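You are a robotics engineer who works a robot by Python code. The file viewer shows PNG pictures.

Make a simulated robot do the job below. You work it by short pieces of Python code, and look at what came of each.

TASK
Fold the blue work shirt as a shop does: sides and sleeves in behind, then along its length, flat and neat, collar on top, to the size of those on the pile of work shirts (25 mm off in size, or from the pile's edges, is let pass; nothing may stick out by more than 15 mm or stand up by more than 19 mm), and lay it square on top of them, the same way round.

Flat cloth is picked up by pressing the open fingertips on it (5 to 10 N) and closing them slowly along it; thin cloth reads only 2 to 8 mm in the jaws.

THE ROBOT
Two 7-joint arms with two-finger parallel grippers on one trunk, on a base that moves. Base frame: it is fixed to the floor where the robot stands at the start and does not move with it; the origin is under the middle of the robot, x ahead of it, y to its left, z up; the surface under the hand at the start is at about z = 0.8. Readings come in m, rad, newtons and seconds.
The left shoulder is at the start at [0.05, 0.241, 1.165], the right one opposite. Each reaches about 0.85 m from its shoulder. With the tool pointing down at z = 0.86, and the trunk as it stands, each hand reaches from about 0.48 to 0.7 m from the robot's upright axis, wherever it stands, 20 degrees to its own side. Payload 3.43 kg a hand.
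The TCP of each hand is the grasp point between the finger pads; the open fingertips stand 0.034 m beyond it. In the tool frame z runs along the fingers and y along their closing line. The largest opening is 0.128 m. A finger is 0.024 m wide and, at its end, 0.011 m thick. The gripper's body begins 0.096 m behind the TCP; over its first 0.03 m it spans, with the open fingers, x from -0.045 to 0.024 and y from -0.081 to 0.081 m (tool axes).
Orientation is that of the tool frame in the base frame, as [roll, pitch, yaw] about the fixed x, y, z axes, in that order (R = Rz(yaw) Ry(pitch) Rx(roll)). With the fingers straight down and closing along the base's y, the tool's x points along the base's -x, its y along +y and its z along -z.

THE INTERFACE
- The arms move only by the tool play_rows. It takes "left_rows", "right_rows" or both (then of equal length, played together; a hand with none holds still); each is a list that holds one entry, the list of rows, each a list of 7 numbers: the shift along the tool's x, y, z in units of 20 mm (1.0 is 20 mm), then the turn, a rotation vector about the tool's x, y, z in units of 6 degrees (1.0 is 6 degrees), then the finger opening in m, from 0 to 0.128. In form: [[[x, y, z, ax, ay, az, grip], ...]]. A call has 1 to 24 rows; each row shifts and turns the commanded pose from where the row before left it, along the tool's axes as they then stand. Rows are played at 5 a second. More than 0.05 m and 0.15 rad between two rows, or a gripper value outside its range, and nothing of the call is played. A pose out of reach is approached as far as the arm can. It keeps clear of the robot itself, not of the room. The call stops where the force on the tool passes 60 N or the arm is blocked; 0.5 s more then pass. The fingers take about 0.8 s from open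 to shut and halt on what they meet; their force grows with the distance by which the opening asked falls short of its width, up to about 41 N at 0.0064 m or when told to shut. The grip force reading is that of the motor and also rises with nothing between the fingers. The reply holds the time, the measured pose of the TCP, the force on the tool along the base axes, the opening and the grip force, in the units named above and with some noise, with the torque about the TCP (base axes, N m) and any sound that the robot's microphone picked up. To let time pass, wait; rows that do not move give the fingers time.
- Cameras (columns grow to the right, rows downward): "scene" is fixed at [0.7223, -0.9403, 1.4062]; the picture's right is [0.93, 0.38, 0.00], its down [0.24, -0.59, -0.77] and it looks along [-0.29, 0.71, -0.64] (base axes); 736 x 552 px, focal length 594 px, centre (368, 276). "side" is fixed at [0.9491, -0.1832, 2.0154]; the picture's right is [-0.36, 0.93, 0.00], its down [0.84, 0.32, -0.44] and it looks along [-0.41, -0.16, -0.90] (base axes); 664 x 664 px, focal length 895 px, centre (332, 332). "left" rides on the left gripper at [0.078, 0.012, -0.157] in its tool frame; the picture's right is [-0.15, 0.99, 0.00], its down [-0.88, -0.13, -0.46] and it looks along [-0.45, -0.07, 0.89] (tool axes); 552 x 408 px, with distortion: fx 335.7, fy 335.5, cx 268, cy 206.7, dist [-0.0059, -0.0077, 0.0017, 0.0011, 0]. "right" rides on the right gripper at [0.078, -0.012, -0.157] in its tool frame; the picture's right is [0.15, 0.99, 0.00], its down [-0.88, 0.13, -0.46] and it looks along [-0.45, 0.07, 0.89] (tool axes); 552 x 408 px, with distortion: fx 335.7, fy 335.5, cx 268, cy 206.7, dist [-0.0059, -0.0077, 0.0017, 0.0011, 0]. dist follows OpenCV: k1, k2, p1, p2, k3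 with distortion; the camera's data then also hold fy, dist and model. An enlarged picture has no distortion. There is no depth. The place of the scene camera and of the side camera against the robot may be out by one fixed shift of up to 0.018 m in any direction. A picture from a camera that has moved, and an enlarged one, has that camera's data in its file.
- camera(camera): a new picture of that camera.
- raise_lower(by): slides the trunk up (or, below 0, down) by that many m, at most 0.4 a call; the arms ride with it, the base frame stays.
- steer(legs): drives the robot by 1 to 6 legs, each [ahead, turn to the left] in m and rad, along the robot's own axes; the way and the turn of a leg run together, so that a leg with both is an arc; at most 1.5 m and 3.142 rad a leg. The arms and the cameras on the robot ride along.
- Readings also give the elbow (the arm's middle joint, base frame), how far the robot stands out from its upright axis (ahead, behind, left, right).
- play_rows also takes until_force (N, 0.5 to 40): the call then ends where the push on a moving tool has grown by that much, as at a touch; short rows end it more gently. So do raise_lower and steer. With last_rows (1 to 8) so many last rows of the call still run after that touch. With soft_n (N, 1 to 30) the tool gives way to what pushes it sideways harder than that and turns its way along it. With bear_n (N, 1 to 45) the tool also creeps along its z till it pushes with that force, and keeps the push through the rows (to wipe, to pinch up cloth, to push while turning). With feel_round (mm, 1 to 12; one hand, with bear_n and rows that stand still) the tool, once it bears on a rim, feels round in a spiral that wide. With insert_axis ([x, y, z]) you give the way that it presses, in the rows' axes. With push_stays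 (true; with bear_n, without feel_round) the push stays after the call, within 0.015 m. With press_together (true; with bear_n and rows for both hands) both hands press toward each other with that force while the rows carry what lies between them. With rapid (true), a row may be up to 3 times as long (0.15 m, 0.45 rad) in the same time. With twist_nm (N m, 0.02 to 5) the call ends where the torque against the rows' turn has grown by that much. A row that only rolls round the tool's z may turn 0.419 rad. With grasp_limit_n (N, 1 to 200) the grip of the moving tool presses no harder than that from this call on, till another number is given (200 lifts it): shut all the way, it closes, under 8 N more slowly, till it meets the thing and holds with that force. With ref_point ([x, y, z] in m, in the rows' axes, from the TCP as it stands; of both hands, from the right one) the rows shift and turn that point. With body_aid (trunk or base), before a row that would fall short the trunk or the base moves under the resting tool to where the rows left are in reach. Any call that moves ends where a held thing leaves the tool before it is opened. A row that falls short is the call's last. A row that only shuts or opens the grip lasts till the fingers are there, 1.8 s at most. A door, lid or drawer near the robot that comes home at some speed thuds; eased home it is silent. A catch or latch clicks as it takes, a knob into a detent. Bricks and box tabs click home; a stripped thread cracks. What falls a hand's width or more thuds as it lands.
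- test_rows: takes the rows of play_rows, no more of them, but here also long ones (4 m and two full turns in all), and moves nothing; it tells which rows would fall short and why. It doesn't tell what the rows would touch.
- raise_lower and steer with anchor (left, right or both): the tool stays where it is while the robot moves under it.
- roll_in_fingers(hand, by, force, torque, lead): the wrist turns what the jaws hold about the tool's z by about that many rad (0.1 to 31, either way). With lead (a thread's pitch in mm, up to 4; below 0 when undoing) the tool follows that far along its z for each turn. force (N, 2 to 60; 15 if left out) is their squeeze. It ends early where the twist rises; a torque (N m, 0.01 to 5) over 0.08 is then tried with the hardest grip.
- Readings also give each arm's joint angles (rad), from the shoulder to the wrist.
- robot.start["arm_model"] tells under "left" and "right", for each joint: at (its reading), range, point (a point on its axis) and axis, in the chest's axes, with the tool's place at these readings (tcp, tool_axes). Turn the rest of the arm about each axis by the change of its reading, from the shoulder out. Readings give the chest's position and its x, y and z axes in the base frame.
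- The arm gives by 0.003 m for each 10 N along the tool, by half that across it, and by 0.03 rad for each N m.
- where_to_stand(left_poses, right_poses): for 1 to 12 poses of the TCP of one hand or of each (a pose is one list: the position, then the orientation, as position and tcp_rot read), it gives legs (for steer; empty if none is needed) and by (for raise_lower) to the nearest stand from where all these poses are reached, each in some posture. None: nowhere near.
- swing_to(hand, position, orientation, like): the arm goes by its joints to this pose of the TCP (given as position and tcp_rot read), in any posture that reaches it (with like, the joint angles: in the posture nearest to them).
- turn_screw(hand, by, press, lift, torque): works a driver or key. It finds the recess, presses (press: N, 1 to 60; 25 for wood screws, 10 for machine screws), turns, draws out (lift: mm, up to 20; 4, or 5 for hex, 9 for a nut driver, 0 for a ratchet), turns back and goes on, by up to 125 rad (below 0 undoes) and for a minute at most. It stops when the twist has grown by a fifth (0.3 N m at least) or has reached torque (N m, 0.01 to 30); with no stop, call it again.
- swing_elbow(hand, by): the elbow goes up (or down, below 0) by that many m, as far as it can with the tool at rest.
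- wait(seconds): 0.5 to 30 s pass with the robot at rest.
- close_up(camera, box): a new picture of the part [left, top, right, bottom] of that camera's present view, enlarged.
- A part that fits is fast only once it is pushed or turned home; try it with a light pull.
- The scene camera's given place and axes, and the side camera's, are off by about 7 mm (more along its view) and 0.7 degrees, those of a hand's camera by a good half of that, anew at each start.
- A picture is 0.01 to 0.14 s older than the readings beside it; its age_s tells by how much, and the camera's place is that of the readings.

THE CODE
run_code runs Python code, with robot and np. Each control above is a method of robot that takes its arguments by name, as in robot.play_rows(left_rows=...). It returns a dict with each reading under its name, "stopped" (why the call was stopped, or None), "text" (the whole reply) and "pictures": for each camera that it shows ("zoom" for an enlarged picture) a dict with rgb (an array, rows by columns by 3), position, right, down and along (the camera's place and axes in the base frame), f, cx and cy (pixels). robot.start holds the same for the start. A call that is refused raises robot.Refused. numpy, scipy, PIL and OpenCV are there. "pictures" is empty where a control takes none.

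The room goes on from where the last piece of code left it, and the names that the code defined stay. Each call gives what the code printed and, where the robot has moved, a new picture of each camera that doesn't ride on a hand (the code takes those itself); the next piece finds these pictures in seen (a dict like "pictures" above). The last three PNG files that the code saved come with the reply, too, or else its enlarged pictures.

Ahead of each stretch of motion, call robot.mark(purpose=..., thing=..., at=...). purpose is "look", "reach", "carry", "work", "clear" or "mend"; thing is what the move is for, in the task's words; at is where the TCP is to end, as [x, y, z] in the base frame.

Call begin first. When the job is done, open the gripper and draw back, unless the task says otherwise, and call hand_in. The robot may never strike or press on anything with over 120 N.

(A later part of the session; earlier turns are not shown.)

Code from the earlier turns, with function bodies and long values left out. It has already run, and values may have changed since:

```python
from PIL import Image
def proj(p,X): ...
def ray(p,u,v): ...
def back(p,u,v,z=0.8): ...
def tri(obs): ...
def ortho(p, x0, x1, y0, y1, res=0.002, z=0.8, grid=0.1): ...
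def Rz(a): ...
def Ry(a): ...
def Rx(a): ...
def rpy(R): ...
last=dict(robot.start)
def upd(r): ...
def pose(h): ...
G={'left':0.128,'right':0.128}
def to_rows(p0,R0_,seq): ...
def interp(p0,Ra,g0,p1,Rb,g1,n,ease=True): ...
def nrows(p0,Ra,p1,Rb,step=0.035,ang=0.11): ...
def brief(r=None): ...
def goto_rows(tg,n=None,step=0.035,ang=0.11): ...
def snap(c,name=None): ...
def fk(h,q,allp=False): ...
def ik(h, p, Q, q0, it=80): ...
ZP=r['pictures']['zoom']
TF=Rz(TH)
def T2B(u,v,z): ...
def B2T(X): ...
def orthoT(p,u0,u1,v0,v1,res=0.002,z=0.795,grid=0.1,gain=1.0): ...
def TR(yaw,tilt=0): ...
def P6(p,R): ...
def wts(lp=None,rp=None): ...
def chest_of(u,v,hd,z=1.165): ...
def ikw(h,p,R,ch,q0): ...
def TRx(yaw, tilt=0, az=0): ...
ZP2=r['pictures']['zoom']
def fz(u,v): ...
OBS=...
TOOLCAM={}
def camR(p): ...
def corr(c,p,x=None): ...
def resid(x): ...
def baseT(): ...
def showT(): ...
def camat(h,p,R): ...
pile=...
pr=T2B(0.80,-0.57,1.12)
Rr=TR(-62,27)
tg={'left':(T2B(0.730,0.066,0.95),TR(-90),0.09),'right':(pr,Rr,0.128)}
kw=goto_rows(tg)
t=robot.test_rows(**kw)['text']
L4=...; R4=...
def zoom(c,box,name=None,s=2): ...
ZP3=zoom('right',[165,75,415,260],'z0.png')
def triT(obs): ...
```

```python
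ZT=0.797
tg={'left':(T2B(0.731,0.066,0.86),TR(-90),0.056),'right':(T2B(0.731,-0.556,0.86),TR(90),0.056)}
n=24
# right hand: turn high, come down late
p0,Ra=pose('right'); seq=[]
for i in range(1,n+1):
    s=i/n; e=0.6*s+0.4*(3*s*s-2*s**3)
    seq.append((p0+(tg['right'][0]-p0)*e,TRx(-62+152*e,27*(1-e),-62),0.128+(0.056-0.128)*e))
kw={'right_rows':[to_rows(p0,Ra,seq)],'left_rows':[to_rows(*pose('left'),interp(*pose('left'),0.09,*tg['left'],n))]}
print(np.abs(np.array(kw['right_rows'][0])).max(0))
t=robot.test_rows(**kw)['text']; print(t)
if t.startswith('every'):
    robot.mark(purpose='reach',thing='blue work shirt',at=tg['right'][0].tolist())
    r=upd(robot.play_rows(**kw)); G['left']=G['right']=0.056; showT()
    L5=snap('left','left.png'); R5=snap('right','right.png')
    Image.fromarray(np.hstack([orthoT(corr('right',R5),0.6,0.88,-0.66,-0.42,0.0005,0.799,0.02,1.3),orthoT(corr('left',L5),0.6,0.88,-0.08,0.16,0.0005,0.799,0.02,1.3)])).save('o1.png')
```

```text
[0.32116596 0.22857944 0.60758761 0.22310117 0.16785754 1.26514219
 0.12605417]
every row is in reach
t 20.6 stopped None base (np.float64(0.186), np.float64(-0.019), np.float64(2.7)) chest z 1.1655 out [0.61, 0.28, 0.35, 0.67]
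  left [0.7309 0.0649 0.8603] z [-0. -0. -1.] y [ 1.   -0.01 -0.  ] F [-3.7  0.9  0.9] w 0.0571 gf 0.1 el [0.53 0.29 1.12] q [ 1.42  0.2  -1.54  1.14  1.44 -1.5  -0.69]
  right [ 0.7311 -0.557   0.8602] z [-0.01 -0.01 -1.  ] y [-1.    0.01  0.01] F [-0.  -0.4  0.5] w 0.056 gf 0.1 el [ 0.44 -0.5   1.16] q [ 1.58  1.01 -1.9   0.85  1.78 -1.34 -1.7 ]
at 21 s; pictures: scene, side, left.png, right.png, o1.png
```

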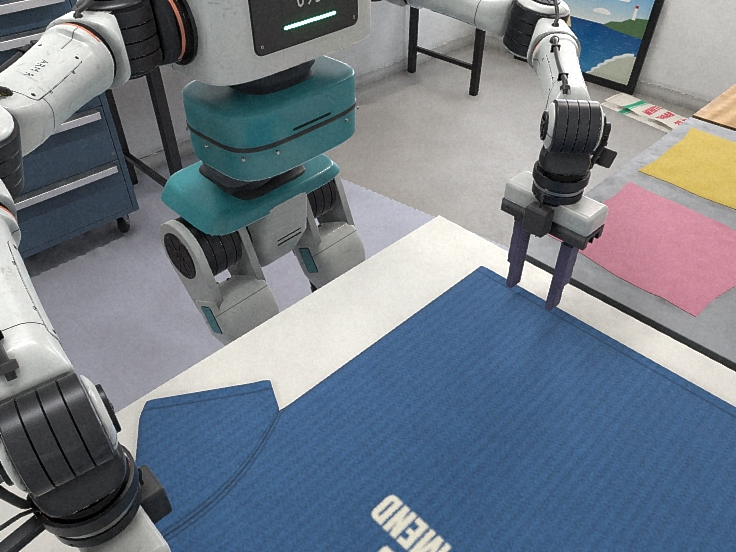

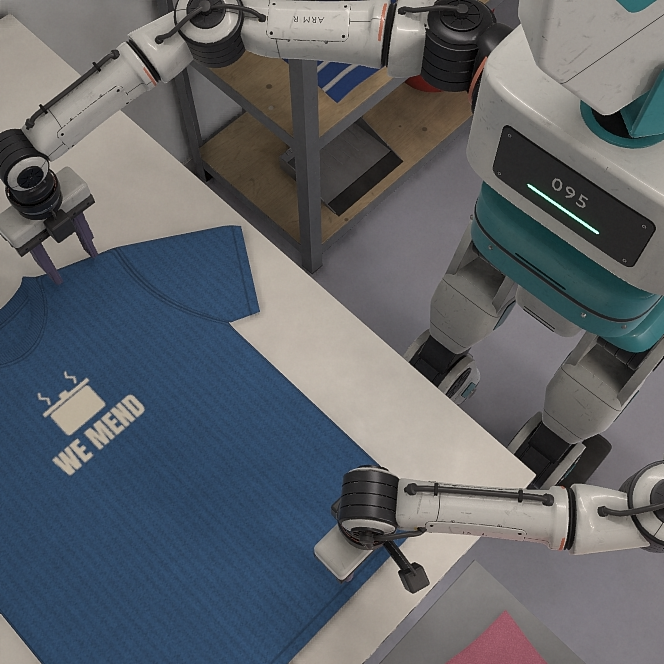

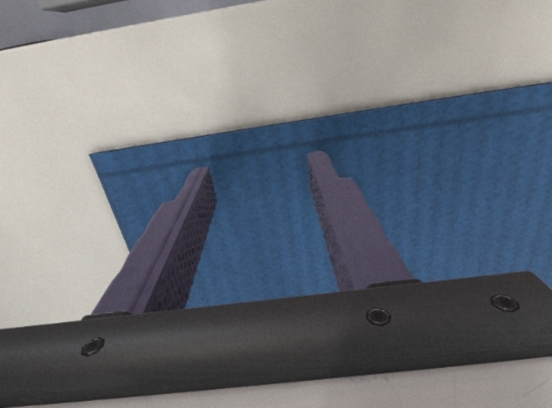

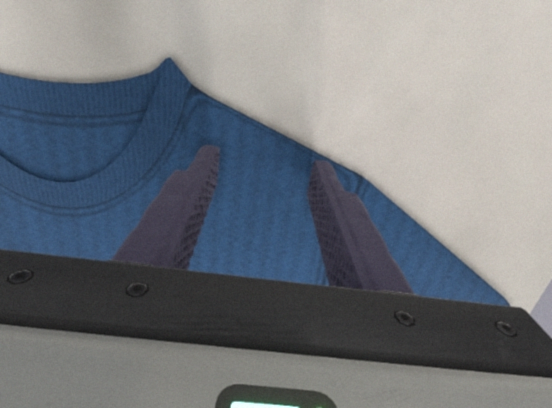

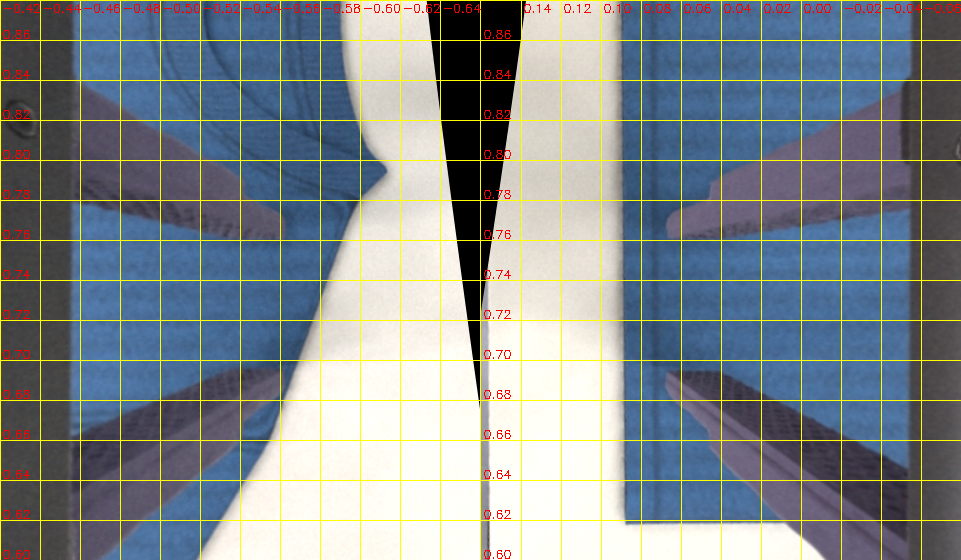

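```python
def both(fn): return {h+'_rows':[fn(h)] for h in('left','right')}
robot.mark(purpose='reach',thing='blue work shirt',at=T2B(0.731,-0.556,0.832).tolist())
r=upd(robot.play_rows(**goto_rows({'left':(T2B(0.731,0.066,0.837),TR(-90),0.056),'right':(T2B(0.731,-0.556,0.837),TR(90),0.056)},n=3)))
r=upd(robot.play_rows(**both(lambda h:[[0,0,0,0,0,0,0.056]]*6),bear_n=7,push_stays=True)); print(r['text']); showT()
```

```text
time_s: 23.8
left_position: [0.6942, -0.2367, 0.8368]
left_tcp_rot: [3.14, 0.002, 1.154]
left_force: [-1.3, 3.2, 5.4]
left_mean force: [-1.33, 3.23, 5.88]
left_still pressing with: 7
left_wrist_torque: [-0.41, -0.23, 0.12]
left_grip_width: 0.0569
left_grasp_force: 0.0
left_joint angles: [1.377, 0.194, -1.555, 1.115, 1.41, -1.466, -0.691]
left_elbow: [0.595, 0.045, 1.106]
right_position: [0.4418, -0.8049, 0.8362]
right_tcp_rot: [-3.136, 0.002, -1.988]
right_force: [-0.7, 0.0, 7.3]
right_mean force: [-0.28, 0.11, 6.21]
right_still pressing with: 7
right_wrist_torque: [0.11, 0.12, 0.1]
right_grip_width: 0.056
right_grasp_force: 0.1
right_joint angles: [1.518, 0.995, -1.883, 0.824, 1.799, -1.288, -1.721]
right_elbow: [0.207, -0.633, 1.15]
left joints allow a turn about the tool's z of: [2.269, -3.665]
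right joints allow a turn about the tool's z of: [4.712, -1.222]
trunk travel left (down, up): [-0.336, 0.065]
robot x, y, heading: [0.1625, -0.0929, -0.372]
stands out: [0.61, 0.28, 0.34, 0.67]
chest position: [0.1645, -0.0904, 1.1655]
chest axes: [[0.9333, -0.3591, 0.0012], [0.3591, 0.9333, -0.0006], [-0.0009, 0.0009, 1.0]]
t 23.8 stopped None base (np.float64(0.186), np.float64(-0.019), np.float64(2.7)) chest z 1.1655 out [0.61, 0.28, 0.34, 0.67]
  left [0.7305 0.0661 0.8368] z [ 0. -0. -1.] y [1. 0. 0.] F [-2.5  2.4  5.4] w 0.0569 gf 0.0 el [0.53 0.28 1.11] q [ 1.38  0.19 -1.56  1.12  1.41 -1.47 -0.69]
  right [ 0.731  -0.5556  0.8362] z [ 0.01  0.   -1.  ] y [-1.   -0.   -0.01] F [-0.6 -0.3  7.3] w 0.056 gf 0.1 el [ 0.45 -0.49  1.15] q [ 1.52  1.   -1.88  0.82  1.8  -1.29 -1.72]
at 24 s; pictures: scene, side
```

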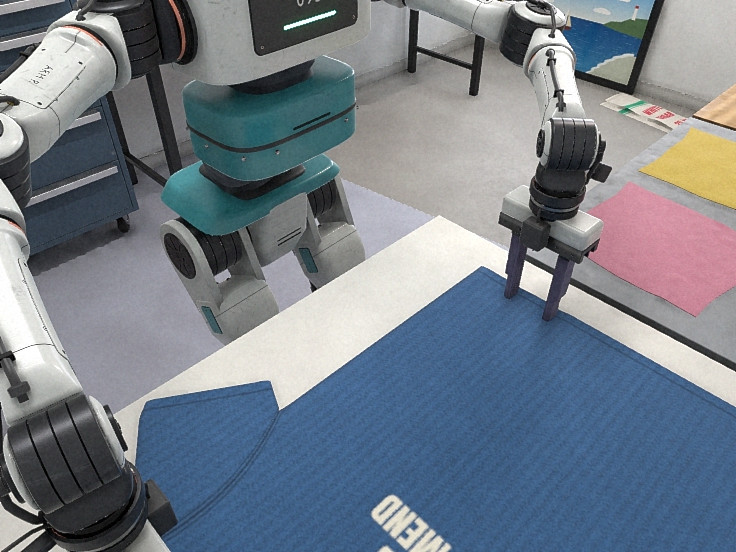

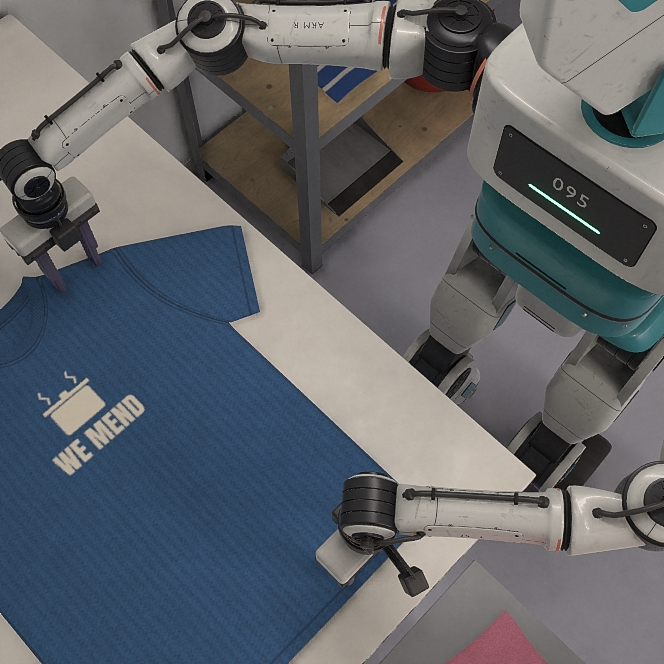

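```python
ZT=0.800
cl=[0.056,0.050,0.044,0.038,0.032,0.026,0.020,0.014,0.0,0.0,0.0]
r=upd(robot.play_rows(**both(lambda h:[[0,0,0,0,0,0,g] for g in cl]),bear_n=7)); G['left']=G['right']=0.0; showT()
zoom('left',[140,70,400,262],'z0.png'); zoom('right',[140,60,400,252],'z1.png')
```

```text
t 32.7 stopped None base (np.float64(0.186), np.float64(-0.019), np.float64(2.7)) chest z 1.1655 out [0.61, 0.28, 0.34, 0.67]
  left [0.7307 0.0658 0.8368] z [ 0.   -0.01 -1.  ] y [1.   0.01 0.  ] F [-4.3  1.1  8.1] w 0.0045 gf 41.1 el [0.53 0.28 1.11] q [ 1.37  0.19 -1.55  1.11  1.41 -1.47 -0.69]
  right [ 0.7318 -0.5554  0.8363] z [ 0.01  0.01 -1.  ] y [-1.    0.   -0.01] F [1.3 0.8 5.9] w 0.0049 gf 5.6 el [ 0.45 -0.49  1.15] q [ 1.51  1.   -1.87  0.82  1.8  -1.29 -1.72]
at 33 s; pictures: scene, side, z0.png, z1.png
```

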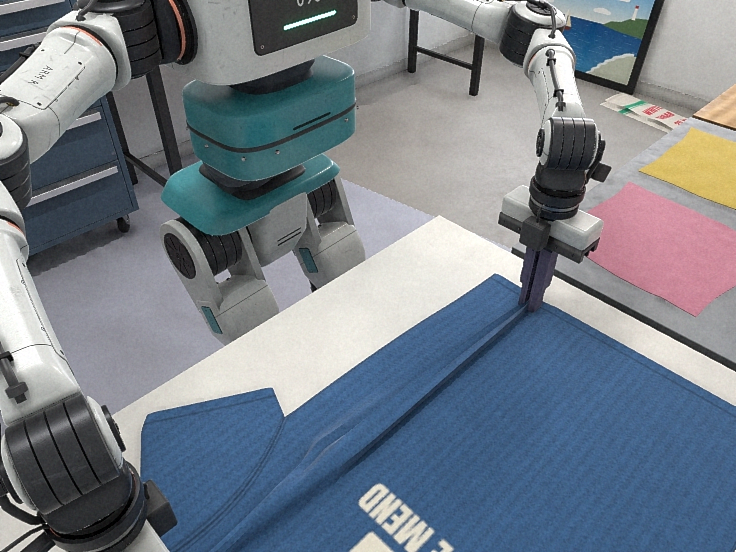

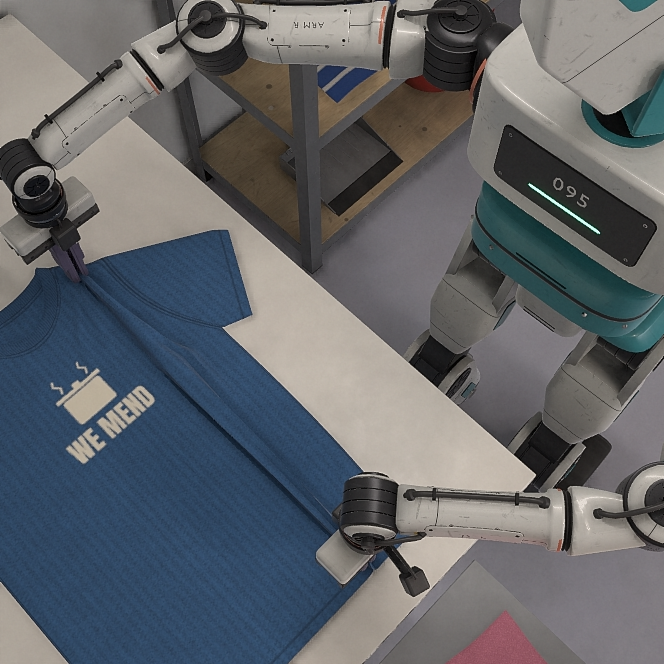

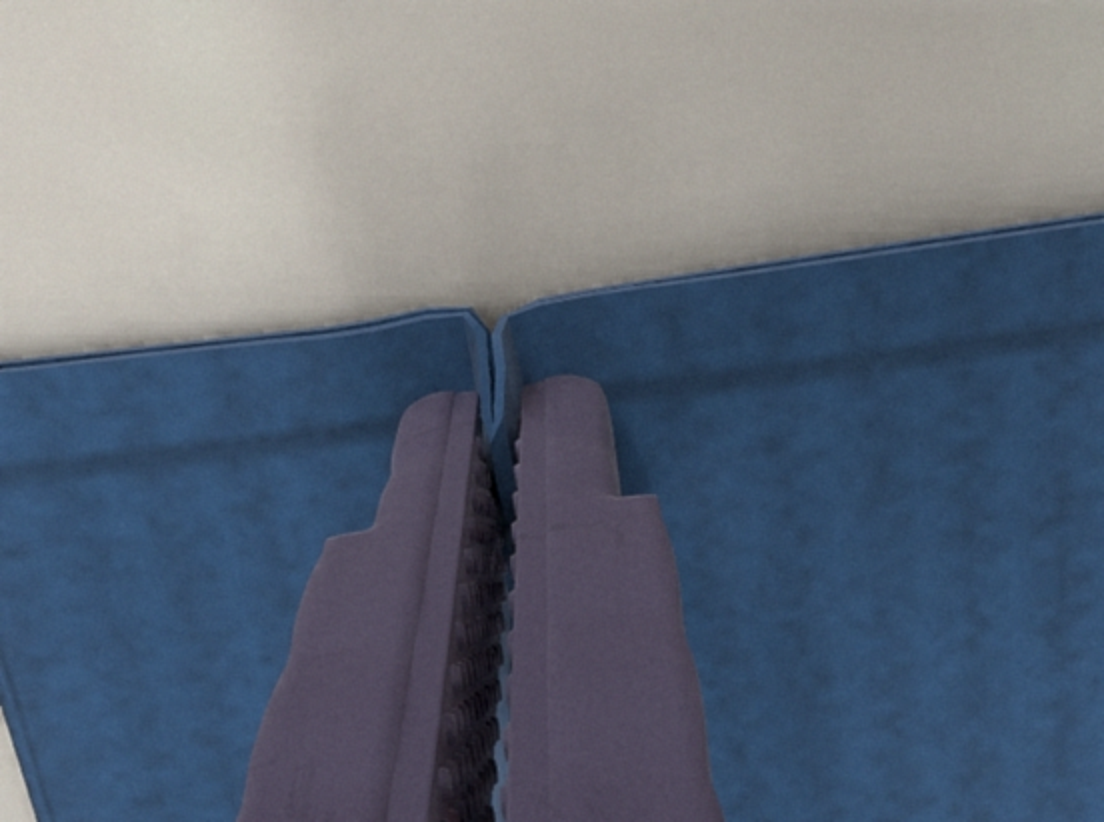

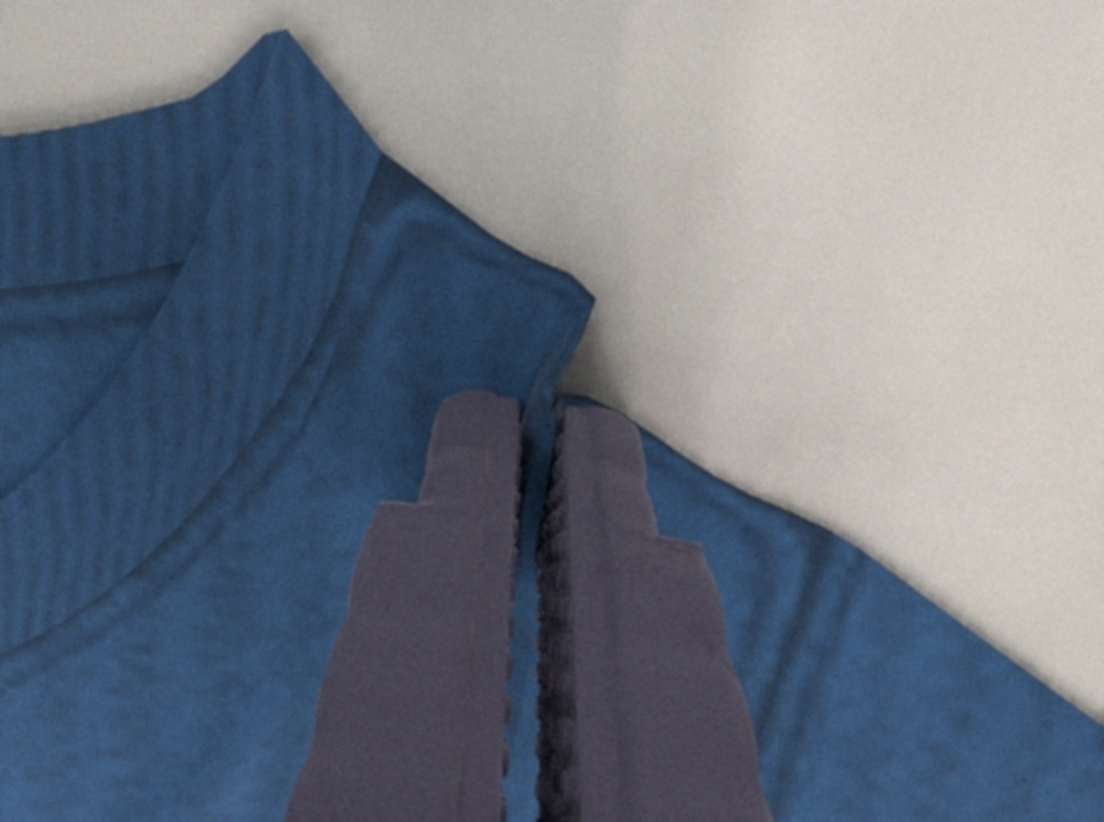

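```python
def tip2(tipT,R): return TF@np.asarray(tipT,float)-0.034*R[:,2]
def tipT(h):
    p,R=pose(h); return B2T(p+0.034*R[:,2])
def chest_now(): return np.array(last['chest position']),np.array(last['chest axes'])
def simseq(h,seq,q=None,ch=None,every=3):
    q=np.array(last[h+'_joint angles']) if q is None else q; ch=ch or chest_now()
    for i,(p,R,g) in enumerate(seq):
        q,e,el=ikw(h,p,R,ch,q)
        if i%every==0 or i==len(seq)-1 or e>0.001: print(h,i,B2T(p).round(3),q.round(2),round(e,4),'el',el.round(2))
    return q
def sm(s): return 0.4*s+0.6*(3*s*s-2*s**3)
YAW={'left':-90,'right':90}
def play(seqs,test=True,**k):
    kw={h+'_rows':[to_rows(*pose(h),s)] for h,s in seqs.items()}
    if test:
        t=robot.test_rows(**kw)['text']
        if not t.startswith('every'): print(t); raise Exception('short')
    r=upd(robot.play_rows(**kw,**k))
    for h,s in seqs.items(): G[h]=s[-1][2]
    return r
V0={'left':0.066,'right':-0.5555}; SP={'left':0.004,'right':-0.004}
up={};dn={}
for h in V0:
    s_=[]
    for i in range(1,17):
        s=sm(i/16); R=TRx(YAW[h],28*s)
        s_.append((tip2([0.731+0.089*s*s,V0[h]+SP[h]*min(1,3*s),0.8025+0.26*s],R),R,0.0))
    up[h]=s_
    dn[h]=[(tip2([0.82-0.26*s,V0[h]+SP[h],1.0625-0.25*s],TRx(YAW[h],28)),TRx(YAW[h],28),0) for s in np.linspace(0,1,10)]
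    simseq(h,up[h]+dn[h],every=5)
print(np.array(last['chest axes']))
```

```text
left 0 [0.731 0.066 0.845] [ 1.41 -0.38 -1.77  0.9   1.5  -1.12 -0.9 ] 0.1211 el [0.34 0.29 1.12]
left 1 [0.73  0.067 0.856] [ 1.44 -0.38 -1.76  0.9   1.5  -1.13 -0.89] 0.1196 el [0.34 0.29 1.12]
left 2 [0.73  0.068 0.87 ] [ 1.47 -0.38 -1.74  0.9   1.5  -1.14 -0.88] 0.1173 el [0.34 0.29 1.13]
left 3 [0.731 0.068 0.887] [ 1.5  -0.38 -1.72  0.9   1.5  -1.15 -0.87] 0.1139 el [0.34 0.29 1.14]
left 4 [0.733 0.069 0.905] [ 1.54 -0.38 -1.7   0.91  1.5  -1.15 -0.86] 0.1093 el [0.34 0.29 1.15]
left 5 [0.736 0.07  0.924] [ 1.58 -0.38 -1.67  0.92  1.5  -1.14 -0.86] 0.1037 el [0.34 0.29 1.17]
left 6 [0.74  0.07  0.945] [ 1.63 -0.38 -1.65  0.93  1.5  -1.13 -0.85] 0.0976 el [0.34 0.29 1.18]
left 7 [0.745 0.07  0.965] [ 1.67 -0.38 -1.63  0.94  1.5  -1.11 -0.85] 0.0907 el [0.34 0.29 1.19]
left 8 [0.752 0.07  0.986] [ 1.7  -0.38 -1.61  0.96  1.5  -1.09 -0.86] 0.0836 el [0.34 0.29 1.2 ]
left 9 [0.759 0.07  1.006] [ 1.73 -0.38 -1.6   0.98  1.5  -1.07 -0.87] 0.078 el [0.34 0.29 1.21]
left 10 [0.767 0.07  1.026] [ 1.83 -0.38 -1.71  0.93  1.64 -1.02 -0.84] 0.1013 el [0.34 0.29 1.23]
left 11 [0.776 0.07  1.044] [ 1.86 -0.38 -1.7   0.91  1.64 -1.   -0.85] 0.1028 el [0.34 0.29 1.24]
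left 12 [0.784 0.07  1.06 ] [ 1.88 -0.38 -1.69  0.9   1.64 -0.98 -0.85] 0.1046 el [0.34 0.28 1.25]
left 13 [0.792 0.07  1.073] [ 1.9  -0.38 -1.68  0.89  1.64 -0.96 -0.86] 0.1066 el [0.33 0.28 1.25]
left 14 [0.799 0.07  1.085] [ 1.92 -0.38 -1.68  0.88  1.64 -0.94 -0.86] 0.1087 el [0.33 0.28 1.26]
left 15 [0.804 0.07  1.093] [ 1.93 -0.38 -1.68  0.87  1.64 -0.93 -0.86] 0.1104 el [0.33 0.28 1.26]
left 16 [0.804 0.07  1.093] [ 1.93 -0.38 -1.68  0.87  1.64 -0.93 -0.86] 0.1104 el [0.33 0.28 1.26]
left 17 [0.775 0.07  1.065] [ 1.91 -0.38 -1.71  0.95  1.64 -0.96 -0.81] 0.092 el [0.33 0.28 1.26]
left 18 [0.746 0.07  1.037] [ 1.9  -0.38 -1.76  1.05  1.64 -0.96 -0.76] 0.0677 el [0.33 0.28 1.25]
left 19 [0.717 0.07  1.009] [ 1.85 -0.38 -1.74  1.12  1.56 -1.01 -0.69] 0.0503 el [0.34 0.29 1.24]
left 20 [0.688 0.07  0.981] [ 1.76 -0.38 -1.7   1.2   1.42 -1.1  -0.63] 0.0295 el [0.34 0.29 1.22]
left 21 [0.66  0.07  0.954] [ 1.56 -0.38 -1.57  1.3   1.16 -1.27 -0.61] 0.0016 el [0.34 0.29 1.16]
left 25 [0.544 0.07  0.843] [ 1.4  -0.2  -1.83  1.77  0.87 -1.25 -0.21] 0.0 el [0.32 0.34 1.11]
right 0 [ 0.731 -0.556  0.845] [ 1.65  2.23 -1.85  1.16  1.62 -1.34 -1.85] 0.0001 el [ 0.45 -0.46  1.15]
right 5 [ 0.736 -0.56   0.924] [ 1.56  2.36 -1.6   1.3   1.63 -1.38 -1.84] 0.0 el [ 0.41 -0.46  1.17]
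right 10 [ 0.767 -0.56   1.026] [ 1.49  2.38 -1.32  1.31  1.67 -1.43 -1.84] 0.0 el [ 0.41 -0.46  1.19]
right 15 [ 0.804 -0.56   1.093] [ 1.43  2.31 -1.14  1.21  1.69 -1.44 -1.85] 0.0002 el [ 0.43 -0.46  1.2 ]
right 20 [ 0.688 -0.56   0.981] [ 2.35  2.55 -1.16  1.62  1.03 -1.89 -2.04] 0.0 el [ 0.4  -0.41  1.  ]
right 21 [ 0.66  -0.56   0.954] [ 2.5   2.55 -1.11  1.6   0.87 -1.99 -2.2 ] 0.0141 el [ 0.42 -0.39  0.97]
right 22 [ 0.631 -0.56   0.926] [ 2.55  2.55 -1.07  1.5   0.79 -1.99 -2.34] 0.0377 el [ 0.42 -0.39  0.97]
right 23 [ 0.602 -0.56   0.898] [ 2.95  2.55 -0.89  1.61  0.33 -1.99 -2.74] 0.0521 el [ 0.48 -0.33  0.92]
right 24 [ 0.573 -0.56   0.87 ] [ 2.95  2.55 -0.78  1.54  0.26 -1.99 -2.89] 0.0562 el [ 0.48 -0.33  0.92]
right 25 [ 0.544 -0.56   0.843] [ 2.95  2.55 -0.68  1.48  0.19 -1.99 -2.98] 0.0572 el [ 0.48 -0.33  0.92]
[[ 9.333e-01 -3.590e-01  1.500e-03]
 [ 3.590e-01  9.333e-01 -4.000e-04]
 [-1.200e-03  9.000e-04  1.000e+00]]
at 33 s; pictures: none, as the robot has not moved
```

```python
def chest_now(): return np.array(last['chest position']),np.array(last['chest axes']).T
for h in V0: simseq(h,up[h]+dn[h],every=5)
```

```text
left 0 [0.731 0.066 0.845] [ 1.39  0.2  -1.55  1.14  1.4  -1.47 -0.68] 0.0001 el [0.52 0.29 1.11]
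left 5 [0.736 0.07  0.924] [ 1.51  0.3  -1.51  1.37  1.37 -1.52 -0.55] 0.0 el [0.52 0.31 1.15]
left 10 [0.767 0.07  1.026] [ 1.67  0.3  -1.45  1.4   1.33 -1.55 -0.54] 0.0 el [0.52 0.32 1.2 ]
left 15 [0.804 0.07  1.093] [ 1.76  0.26 -1.42  1.28  1.29 -1.53 -0.61] 0.0001 el [0.52 0.3  1.23]
left 20 [0.688 0.07  0.981] [ 1.6   0.46 -1.53  1.9   1.14 -1.53 -0.18] 0.0 el [0.5  0.36 1.18]
left 25 [0.544 0.07  0.843] [ 1.33  0.46 -1.82  2.3   0.7  -1.6   0.29] 0.0 el [0.49 0.36 1.09]
right 0 [ 0.731 -0.556  0.845] [ 1.53  1.02 -1.87  0.86  1.78 -1.3  -1.7 ] 0.0001 el [ 0.44 -0.5   1.15]
right 5 [ 0.736 -0.56   0.924] [ 1.72  1.18 -1.84  1.09  1.69 -1.32 -1.62] 0.0 el [ 0.4  -0.53  1.18]
right 10 [ 0.767 -0.56   1.026] [ 1.89  1.2  -1.76  1.12  1.64 -1.35 -1.61] 0.0 el [ 0.39 -0.53  1.2 ]
right 15 [ 0.804 -0.56   1.093] [ 1.96  1.12 -1.71  0.99  1.64 -1.35 -1.65] 0.0002 el [ 0.41 -0.52  1.22]
right 20 [ 0.688 -0.56   0.981] [ 1.87  1.59 -1.79  1.62  1.53 -1.17 -1.48] 0.0 el [ 0.28 -0.56  1.17]
right 25 [ 0.544 -0.56   0.843] [ 1.72  2.03 -2.04  1.95  1.36 -0.8  -1.54] 0.0 el [ 0.15 -0.55  1.14]
at 33 s; pictures: none, as the robot has not moved
```

```python
for h in V0:
    s_=[]
    for i in range(1,19):
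        s=sm(i/18); R=TRx(YAW[h],22*s)
        s_.append((tip2([0.731+0.095*s*s,V0[h]+SP[h]*min(1,3*s),0.8025+0.26*s],R),R,0.0))
    up[h]=[(*pose(h),0.0)]+s_
robot.mark(purpose='work',thing='blue work shirt',at=up['right'][-1][0].tolist())
r=play(up); showT()
L6=snap('left','left.png'); R6=snap('right','right.png')
```

```text
t 37.6 stopped None base (np.float64(0.186), np.float64(-0.019), np.float64(2.7)) chest z 1.1648 out [0.66, 0.28, 0.34, 0.67]
  left [0.8131 0.0678 1.089 ] z [ 0.37  0.   -0.93] y [ 0.93 -0.01  0.37] F [-3.2  0.1 -1.7] w 0.0043 gf 40.8 el [0.53 0.28 1.23] q [ 1.77  0.18 -1.42  1.08  1.37 -1.58 -0.74]
  right [ 0.8143 -0.5593  1.0893] z [ 0.37 -0.   -0.93] y [-0.93 -0.   -0.37] F [ 1.2  1.  -0.9] w 0.0032 gf 41.2 el [ 0.45 -0.49  1.23] q [ 1.92  0.96 -1.68  0.74  1.63 -1.47 -1.74]
at 38 s; pictures: scene, side, left.png, right.png
```

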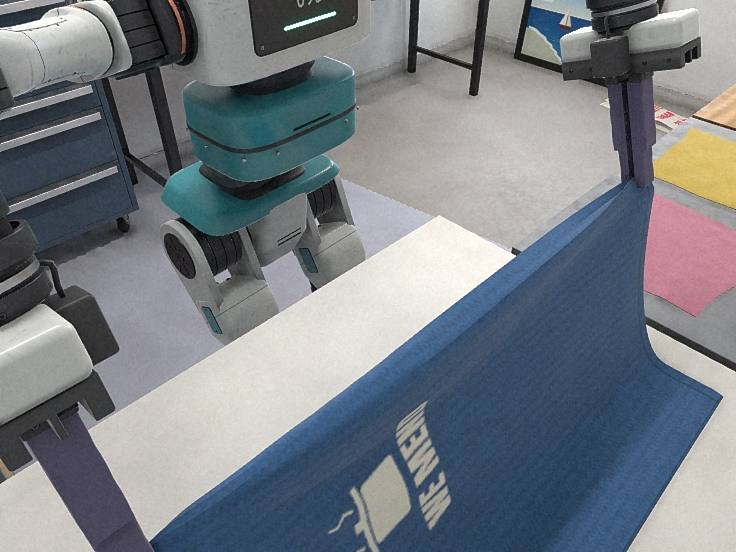

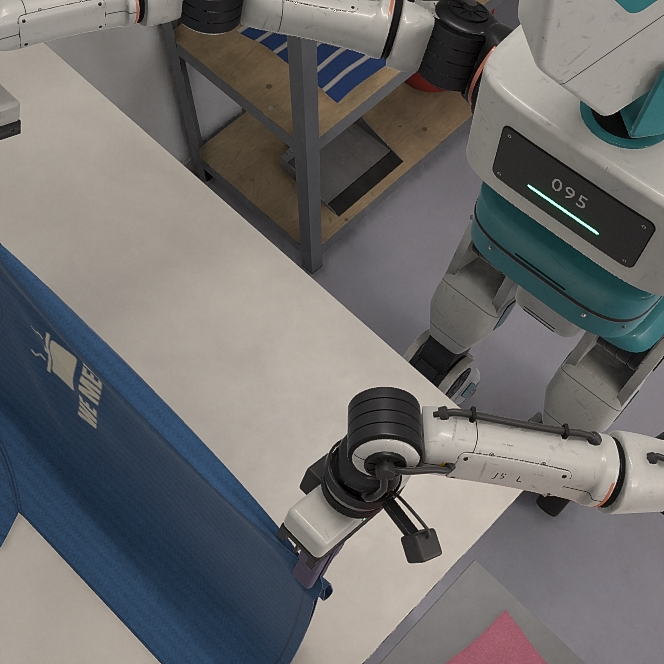

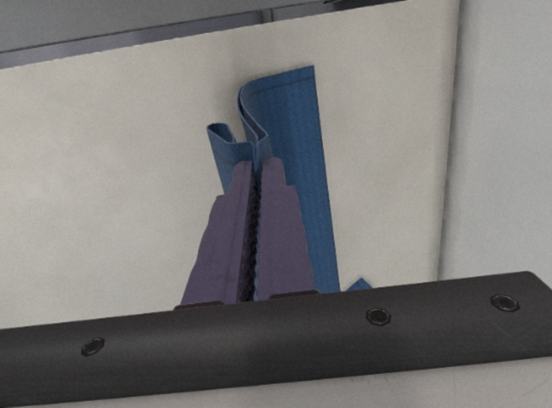

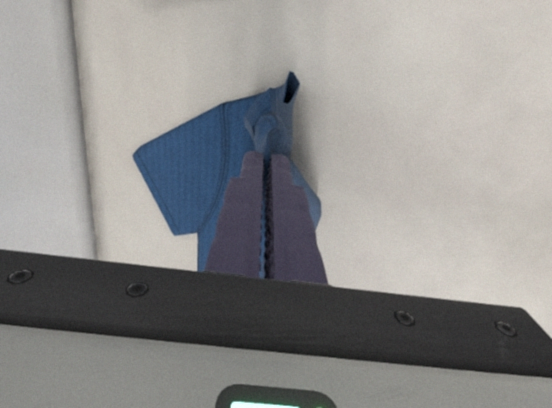

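```python
ZL=zoom('left',[170,55,350,188],'z0.png'); ZR=zoom('right',[150,55,390,232],'z1.png'); zoom('side',[220,480,400,660],'z2.png',1.3)
```

```text
at 38 s; pictures: z0.png, z1.png, z2.png
```

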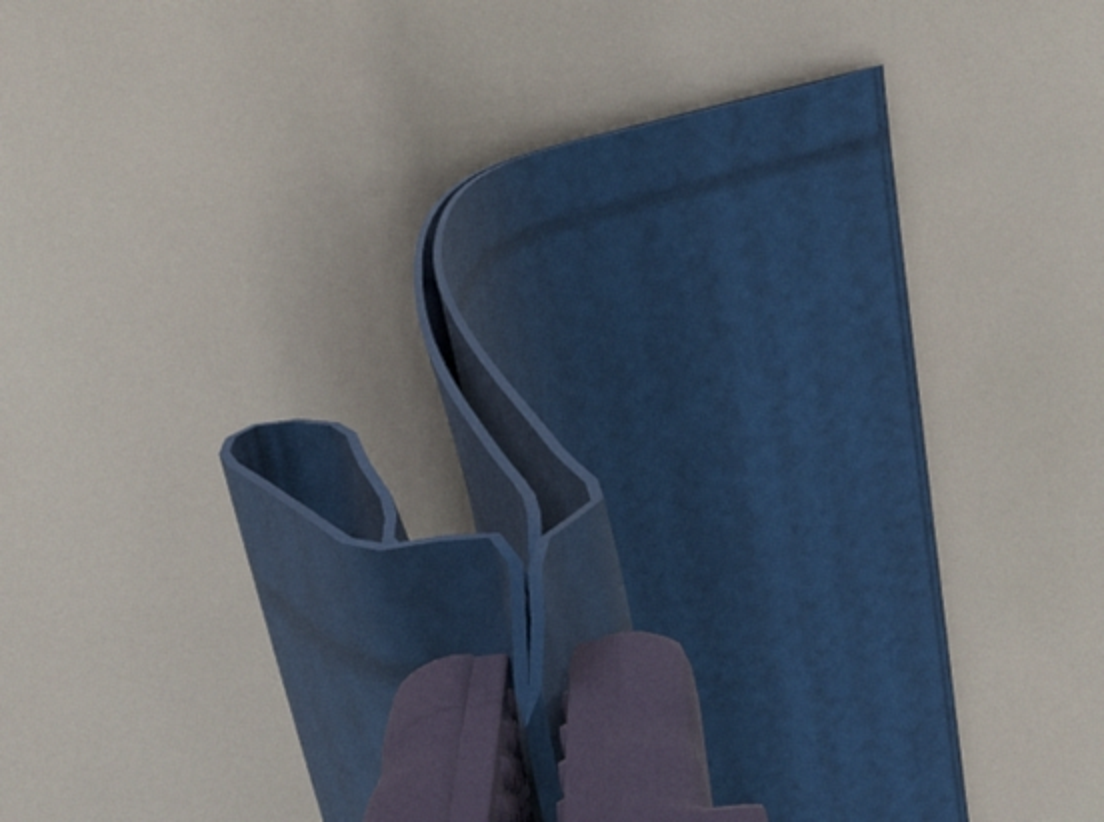

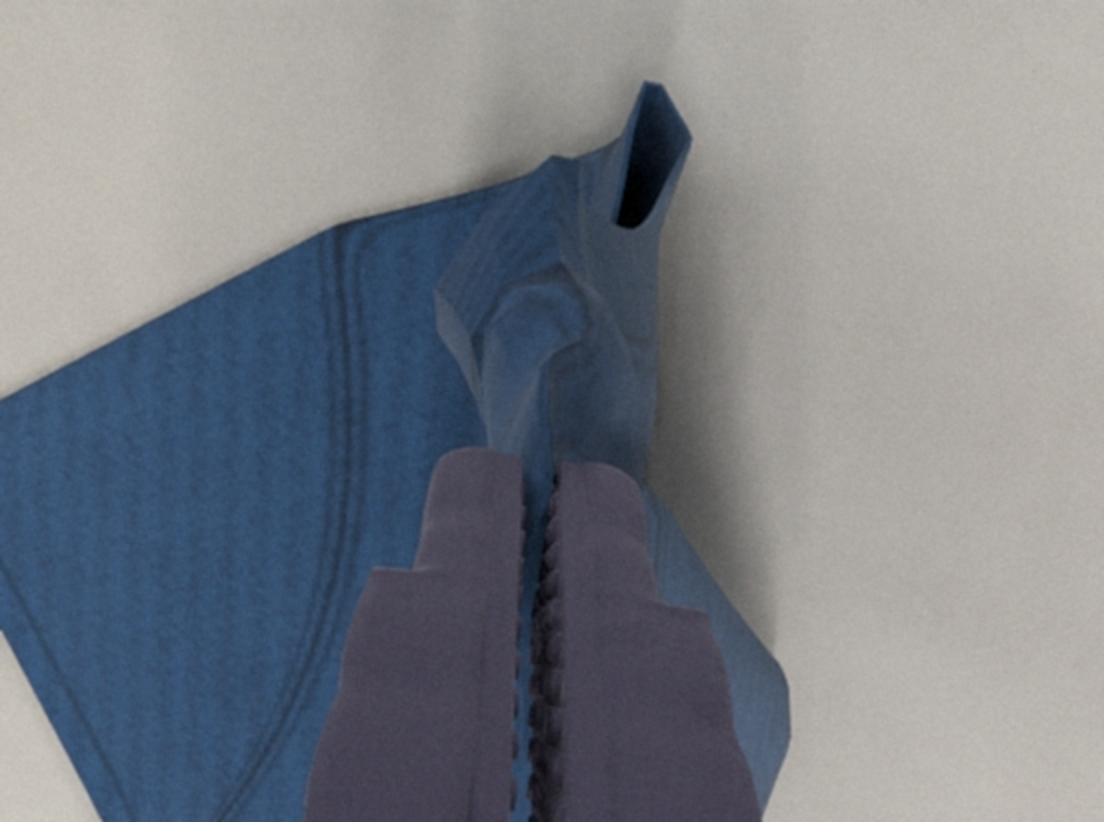

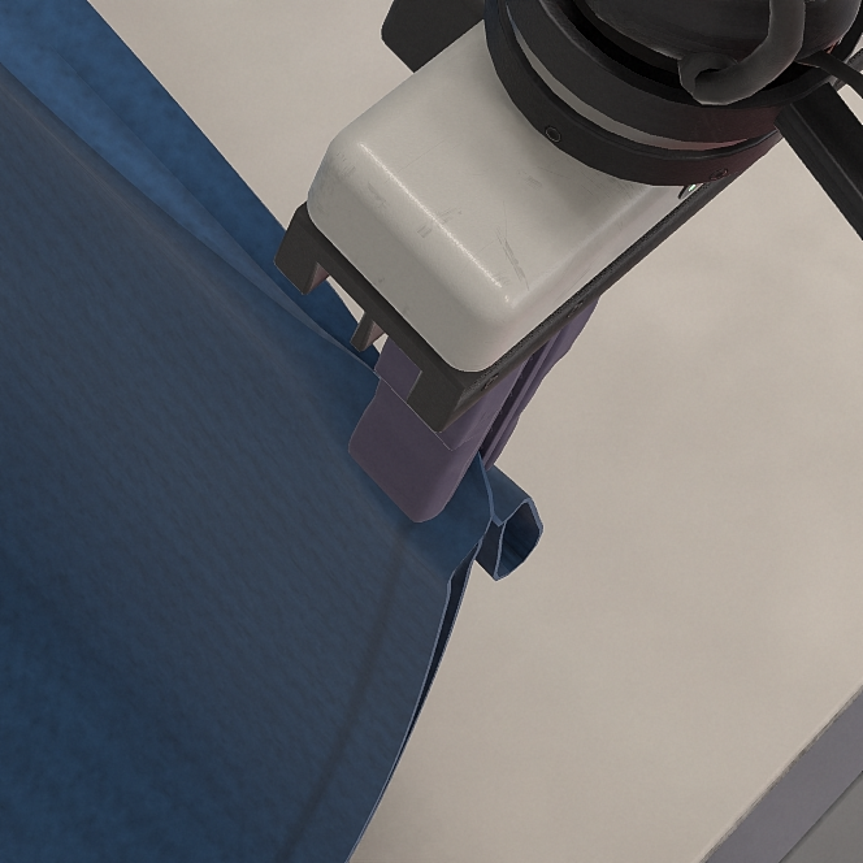

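```python
def zoomg(c,box,name,s=2,gain=1.6):
    z=robot.close_up(camera=c,box=box)['pictures']['zoom']
    im=np.clip(z['rgb']*gain,0,255).astype(np.uint8)
    Image.fromarray(im).resize((int(im.shape[1]*s),int(im.shape[0]*s)),Image.BICUBIC).save(name); return z
zoomg('left',[195,108,287,176],'z0.png'); zoomg('side',[285,545,365,625],'z1.png',1.4); zoomg('scene',[570,150,700,247],'z2.png',1.4)
```

```text
at 38 s; pictures: z0.png, z1.png, z2.png
```

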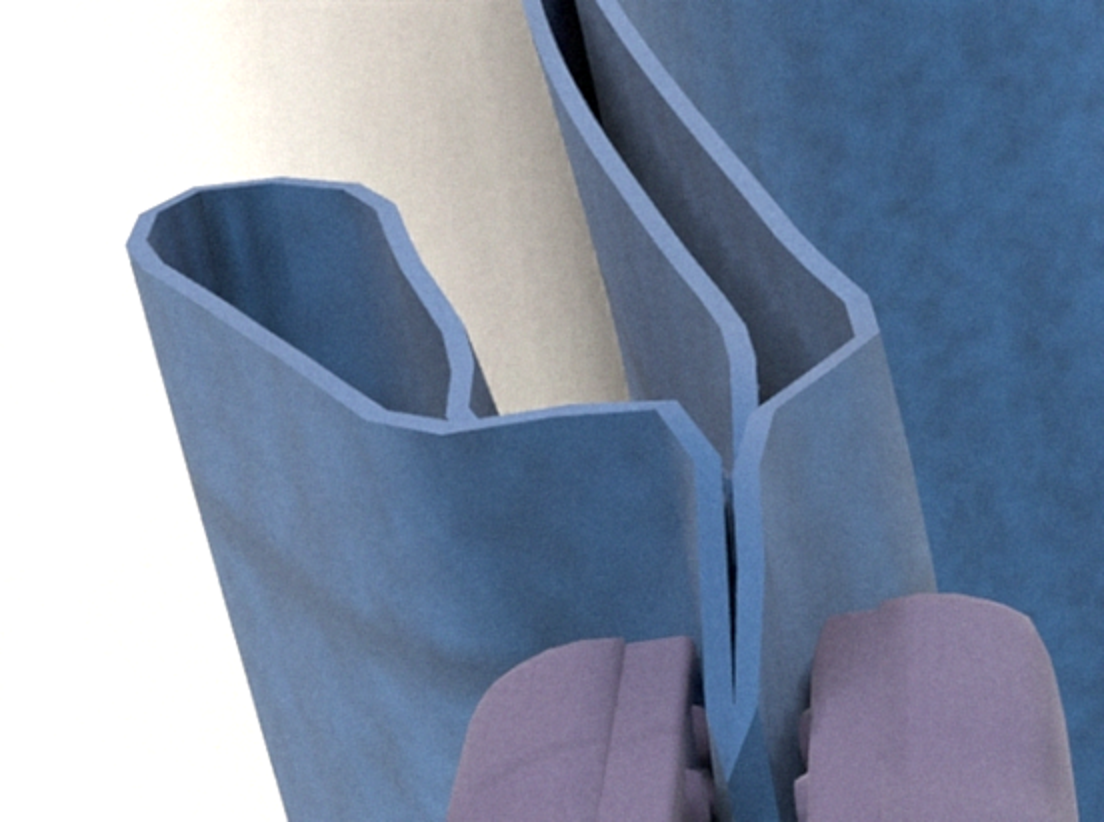

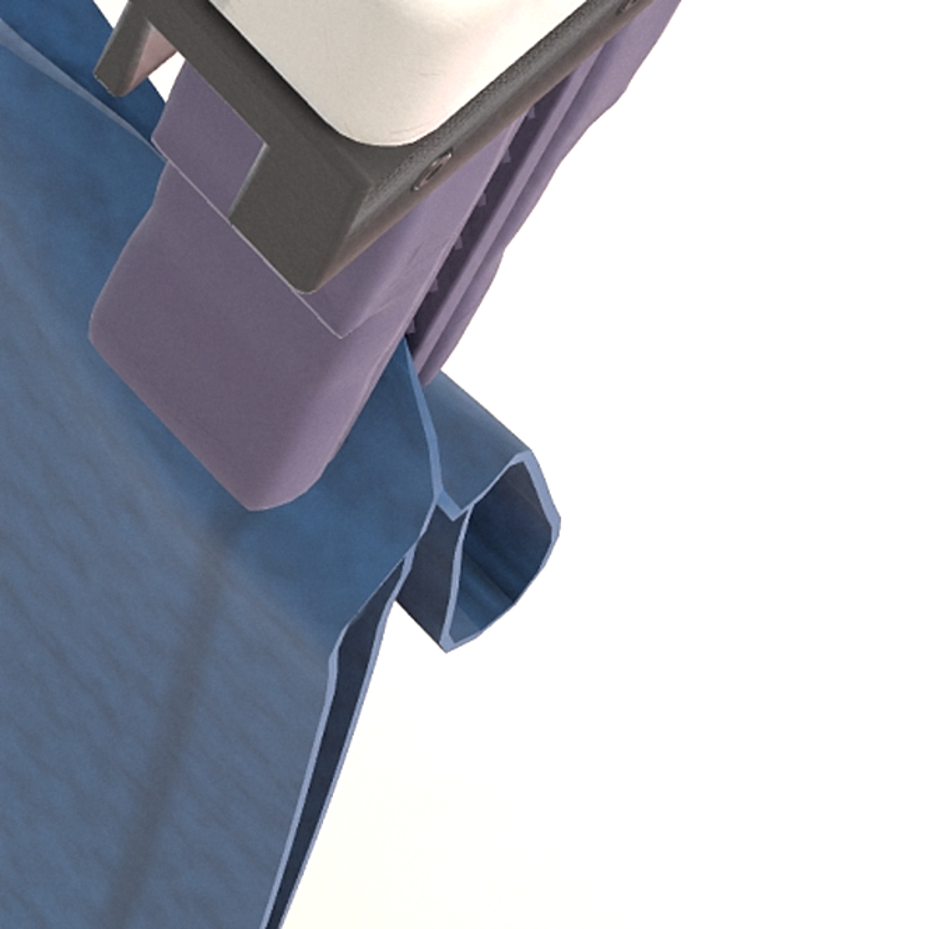

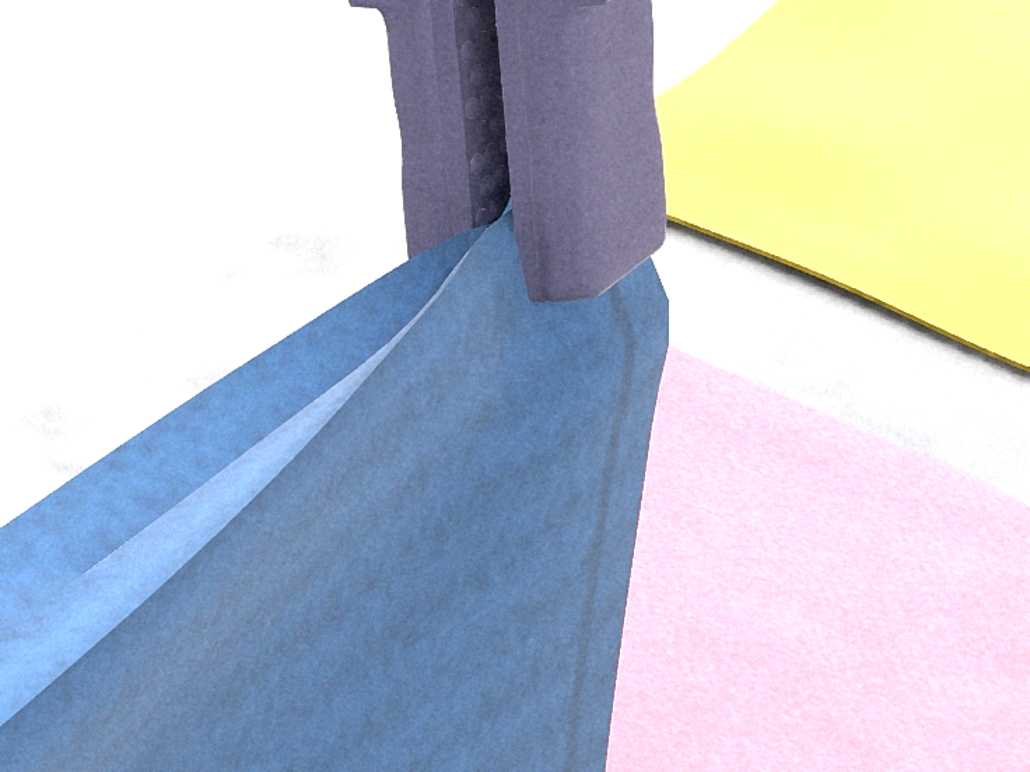

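```python
ZL2=robot.close_up(camera='left',box=[195,108,287,176])['pictures']['zoom']
ZS2=robot.close_up(camera='side',box=[285,545,365,625])['pictures']['zoom']
print('tips',tipT('left'),tipT('right'))
for a,b in [((395,200),(447,652)),((135,245),(558,525)),((135,245),(527,450)),((440,432),(527,450)),((440,432),(455,520)),((878,325),(332,655)),((680,405),(455,520)),((730,770),(407,340))]:
    print(a,b,triT([('left',ZL2,a[0]/2,a[1]/2),('side',ZS2,b[0]/1.4,b[1]/1.4)]))
c=corr('right',ZR)
for z in(0.80,0.82,0.84,0.86,0.88): print(z,B2T(back(c,652/2,82/2,z)).round(3),B2T(back(c,630/2,228/2,z)).round(3))
print('far hem',B2T(back(corr('left',ZL),884/2,66/2,0.802)),'far sleeve',B2T(back(corr('right',R6),133,155,0.802)),B2T(back(corr('right',R6),174,236,0.802)))
Image.new('RGB',(8,8)).save('z0.png')
```

```text
tips [0.82569399 0.06783478 1.05740808] [ 0.82677139 -0.55941997  1.05768301]
(395, 200) (447, 652) (array([0.827 , 0.09  , 0.9935]), [[0.2, -2.9], [-1.3, -2.9]])
(135, 245) (558, 525) (array([0.8111, 0.0896, 0.9908]), [[0.1, 4.5], [1.8, 3.1]])
(135, 245) (527, 450) (array([0.8097, 0.0866, 0.9942]), [[0.5, 36.6], [15.6, 28.3]])
(440, 432) (527, 450) (array([0.8149, 0.0889, 1.0446]), [[0.2, 0.3], [-0.0, -0.3]])
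(440, 432) (455, 520) (array([0.8207, 0.0843, 1.0219]), [[2.0, -14.4], [-4.6, -12.1]])
(878, 325) (332, 655) (array([0.8398, 0.0884, 1.0413]), [[0.7, -5.9], [-2.2, -4.9]])
(680, 405) (455, 520) (array([0.8249, 0.0897, 1.0529]), [[0.3, -1.2], [-0.5, -1.4]])
(730, 770) (407, 340) (array([0.8191, 0.0777, 1.0705]), [[0.6, -1.5], [-0.4, -1.7]])
0.8 [ 0.899 -0.6    0.8  ] [ 0.898 -0.56   0.8  ]
0.82 [ 0.892 -0.601  0.82 ] [ 0.892 -0.564  0.82 ]
0.84 [ 0.886 -0.603  0.84 ] [ 0.886 -0.567  0.84 ]
0.86 [ 0.88  -0.604  0.86 ] [ 0.879 -0.57   0.86 ]
0.88 [ 0.874 -0.606  0.88 ] [ 0.873 -0.573  0.88 ]
far hem [1.00470523 0.09993751 0.802     ] far sleeve [ 1.15525401 -0.42395074  0.802     ] [ 1.0687045  -0.29136489  0.802     ]
at 38 s; pictures: z0.png
```

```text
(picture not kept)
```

```python
from scipy.interpolate import PchipInterpolator
def curve(pts,n,ease=True):
    pts=np.array(pts,float); d=np.r_[0,np.cumsum(np.linalg.norm(np.diff(pts[:,:3],axis=0),axis=1)+1e-6)]
    f=PchipInterpolator(d/d[-1],pts); s=np.arange(1,n+1)/n
    return f(sm(s) if ease else s)
dn={}
for h in V0:
    v=V0[h]+SP[h]
    c=curve([[0.826,v,1.0575],[0.812,v,1.03],[0.70,v,0.917],[0.615,v,0.835],[0.575,v,0.813]],22)
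    R=TRx(YAW[h],22); dn[h]=[(tip2(x,R),R,0.0) for x in c]
simseq('right',dn['right'],every=7)
robot.mark(purpose='work',thing='blue work shirt',at=dn['right'][-1][0].tolist())
r=play(dn); showT()
L7=snap('left','left.png'); R7=snap('right','right.png')
```

```text
right 0 [ 0.81  -0.56   1.082] [ 1.91  1.   -1.68  0.8   1.64 -1.45 -1.72] 0.0 el [ 0.44 -0.49  1.22]
right 7 [ 0.743 -0.56   1.   ] [ 1.82  1.33 -1.72  1.3   1.59 -1.3  -1.55] 0.0 el [ 0.36 -0.55  1.19]
right 14 [ 0.64  -0.56   0.899] [ 1.7   1.68 -1.83  1.71  1.5  -1.06 -1.47] 0.0 el [ 0.25 -0.56  1.16]
right 21 [ 0.562 -0.56   0.845] [ 1.62  1.89 -1.94  1.88  1.42 -0.89 -1.49] 0.0001 el [ 0.19 -0.56  1.15]
t 43.2 stopped None base (np.float64(0.186), np.float64(-0.019), np.float64(2.7)) chest z 1.1653 out [0.4, 0.28, 0.43, 0.66]
  left [0.5635 0.0696 0.8436] z [ 0.38  0.   -0.93] y [ 0.93 -0.    0.38] F [-2.3  1.7  0.9] w 0.0043 gf 40.8 el [0.49 0.37 1.1 ] q [ 1.33  0.48 -1.73  2.2   0.85 -1.54  0.15]
  right [ 0.5617 -0.5597  0.8449] z [ 0.37  0.   -0.93] y [-0.93  0.   -0.37] F [1.1 0.7 1.5] w 0.0032 gf 41.0 el [ 0.18 -0.56  1.15] q [ 1.68  1.9  -1.98  1.88  1.42 -0.91 -1.5 ]
at 43 s; pictures: scene, side, left.png, right.png
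```

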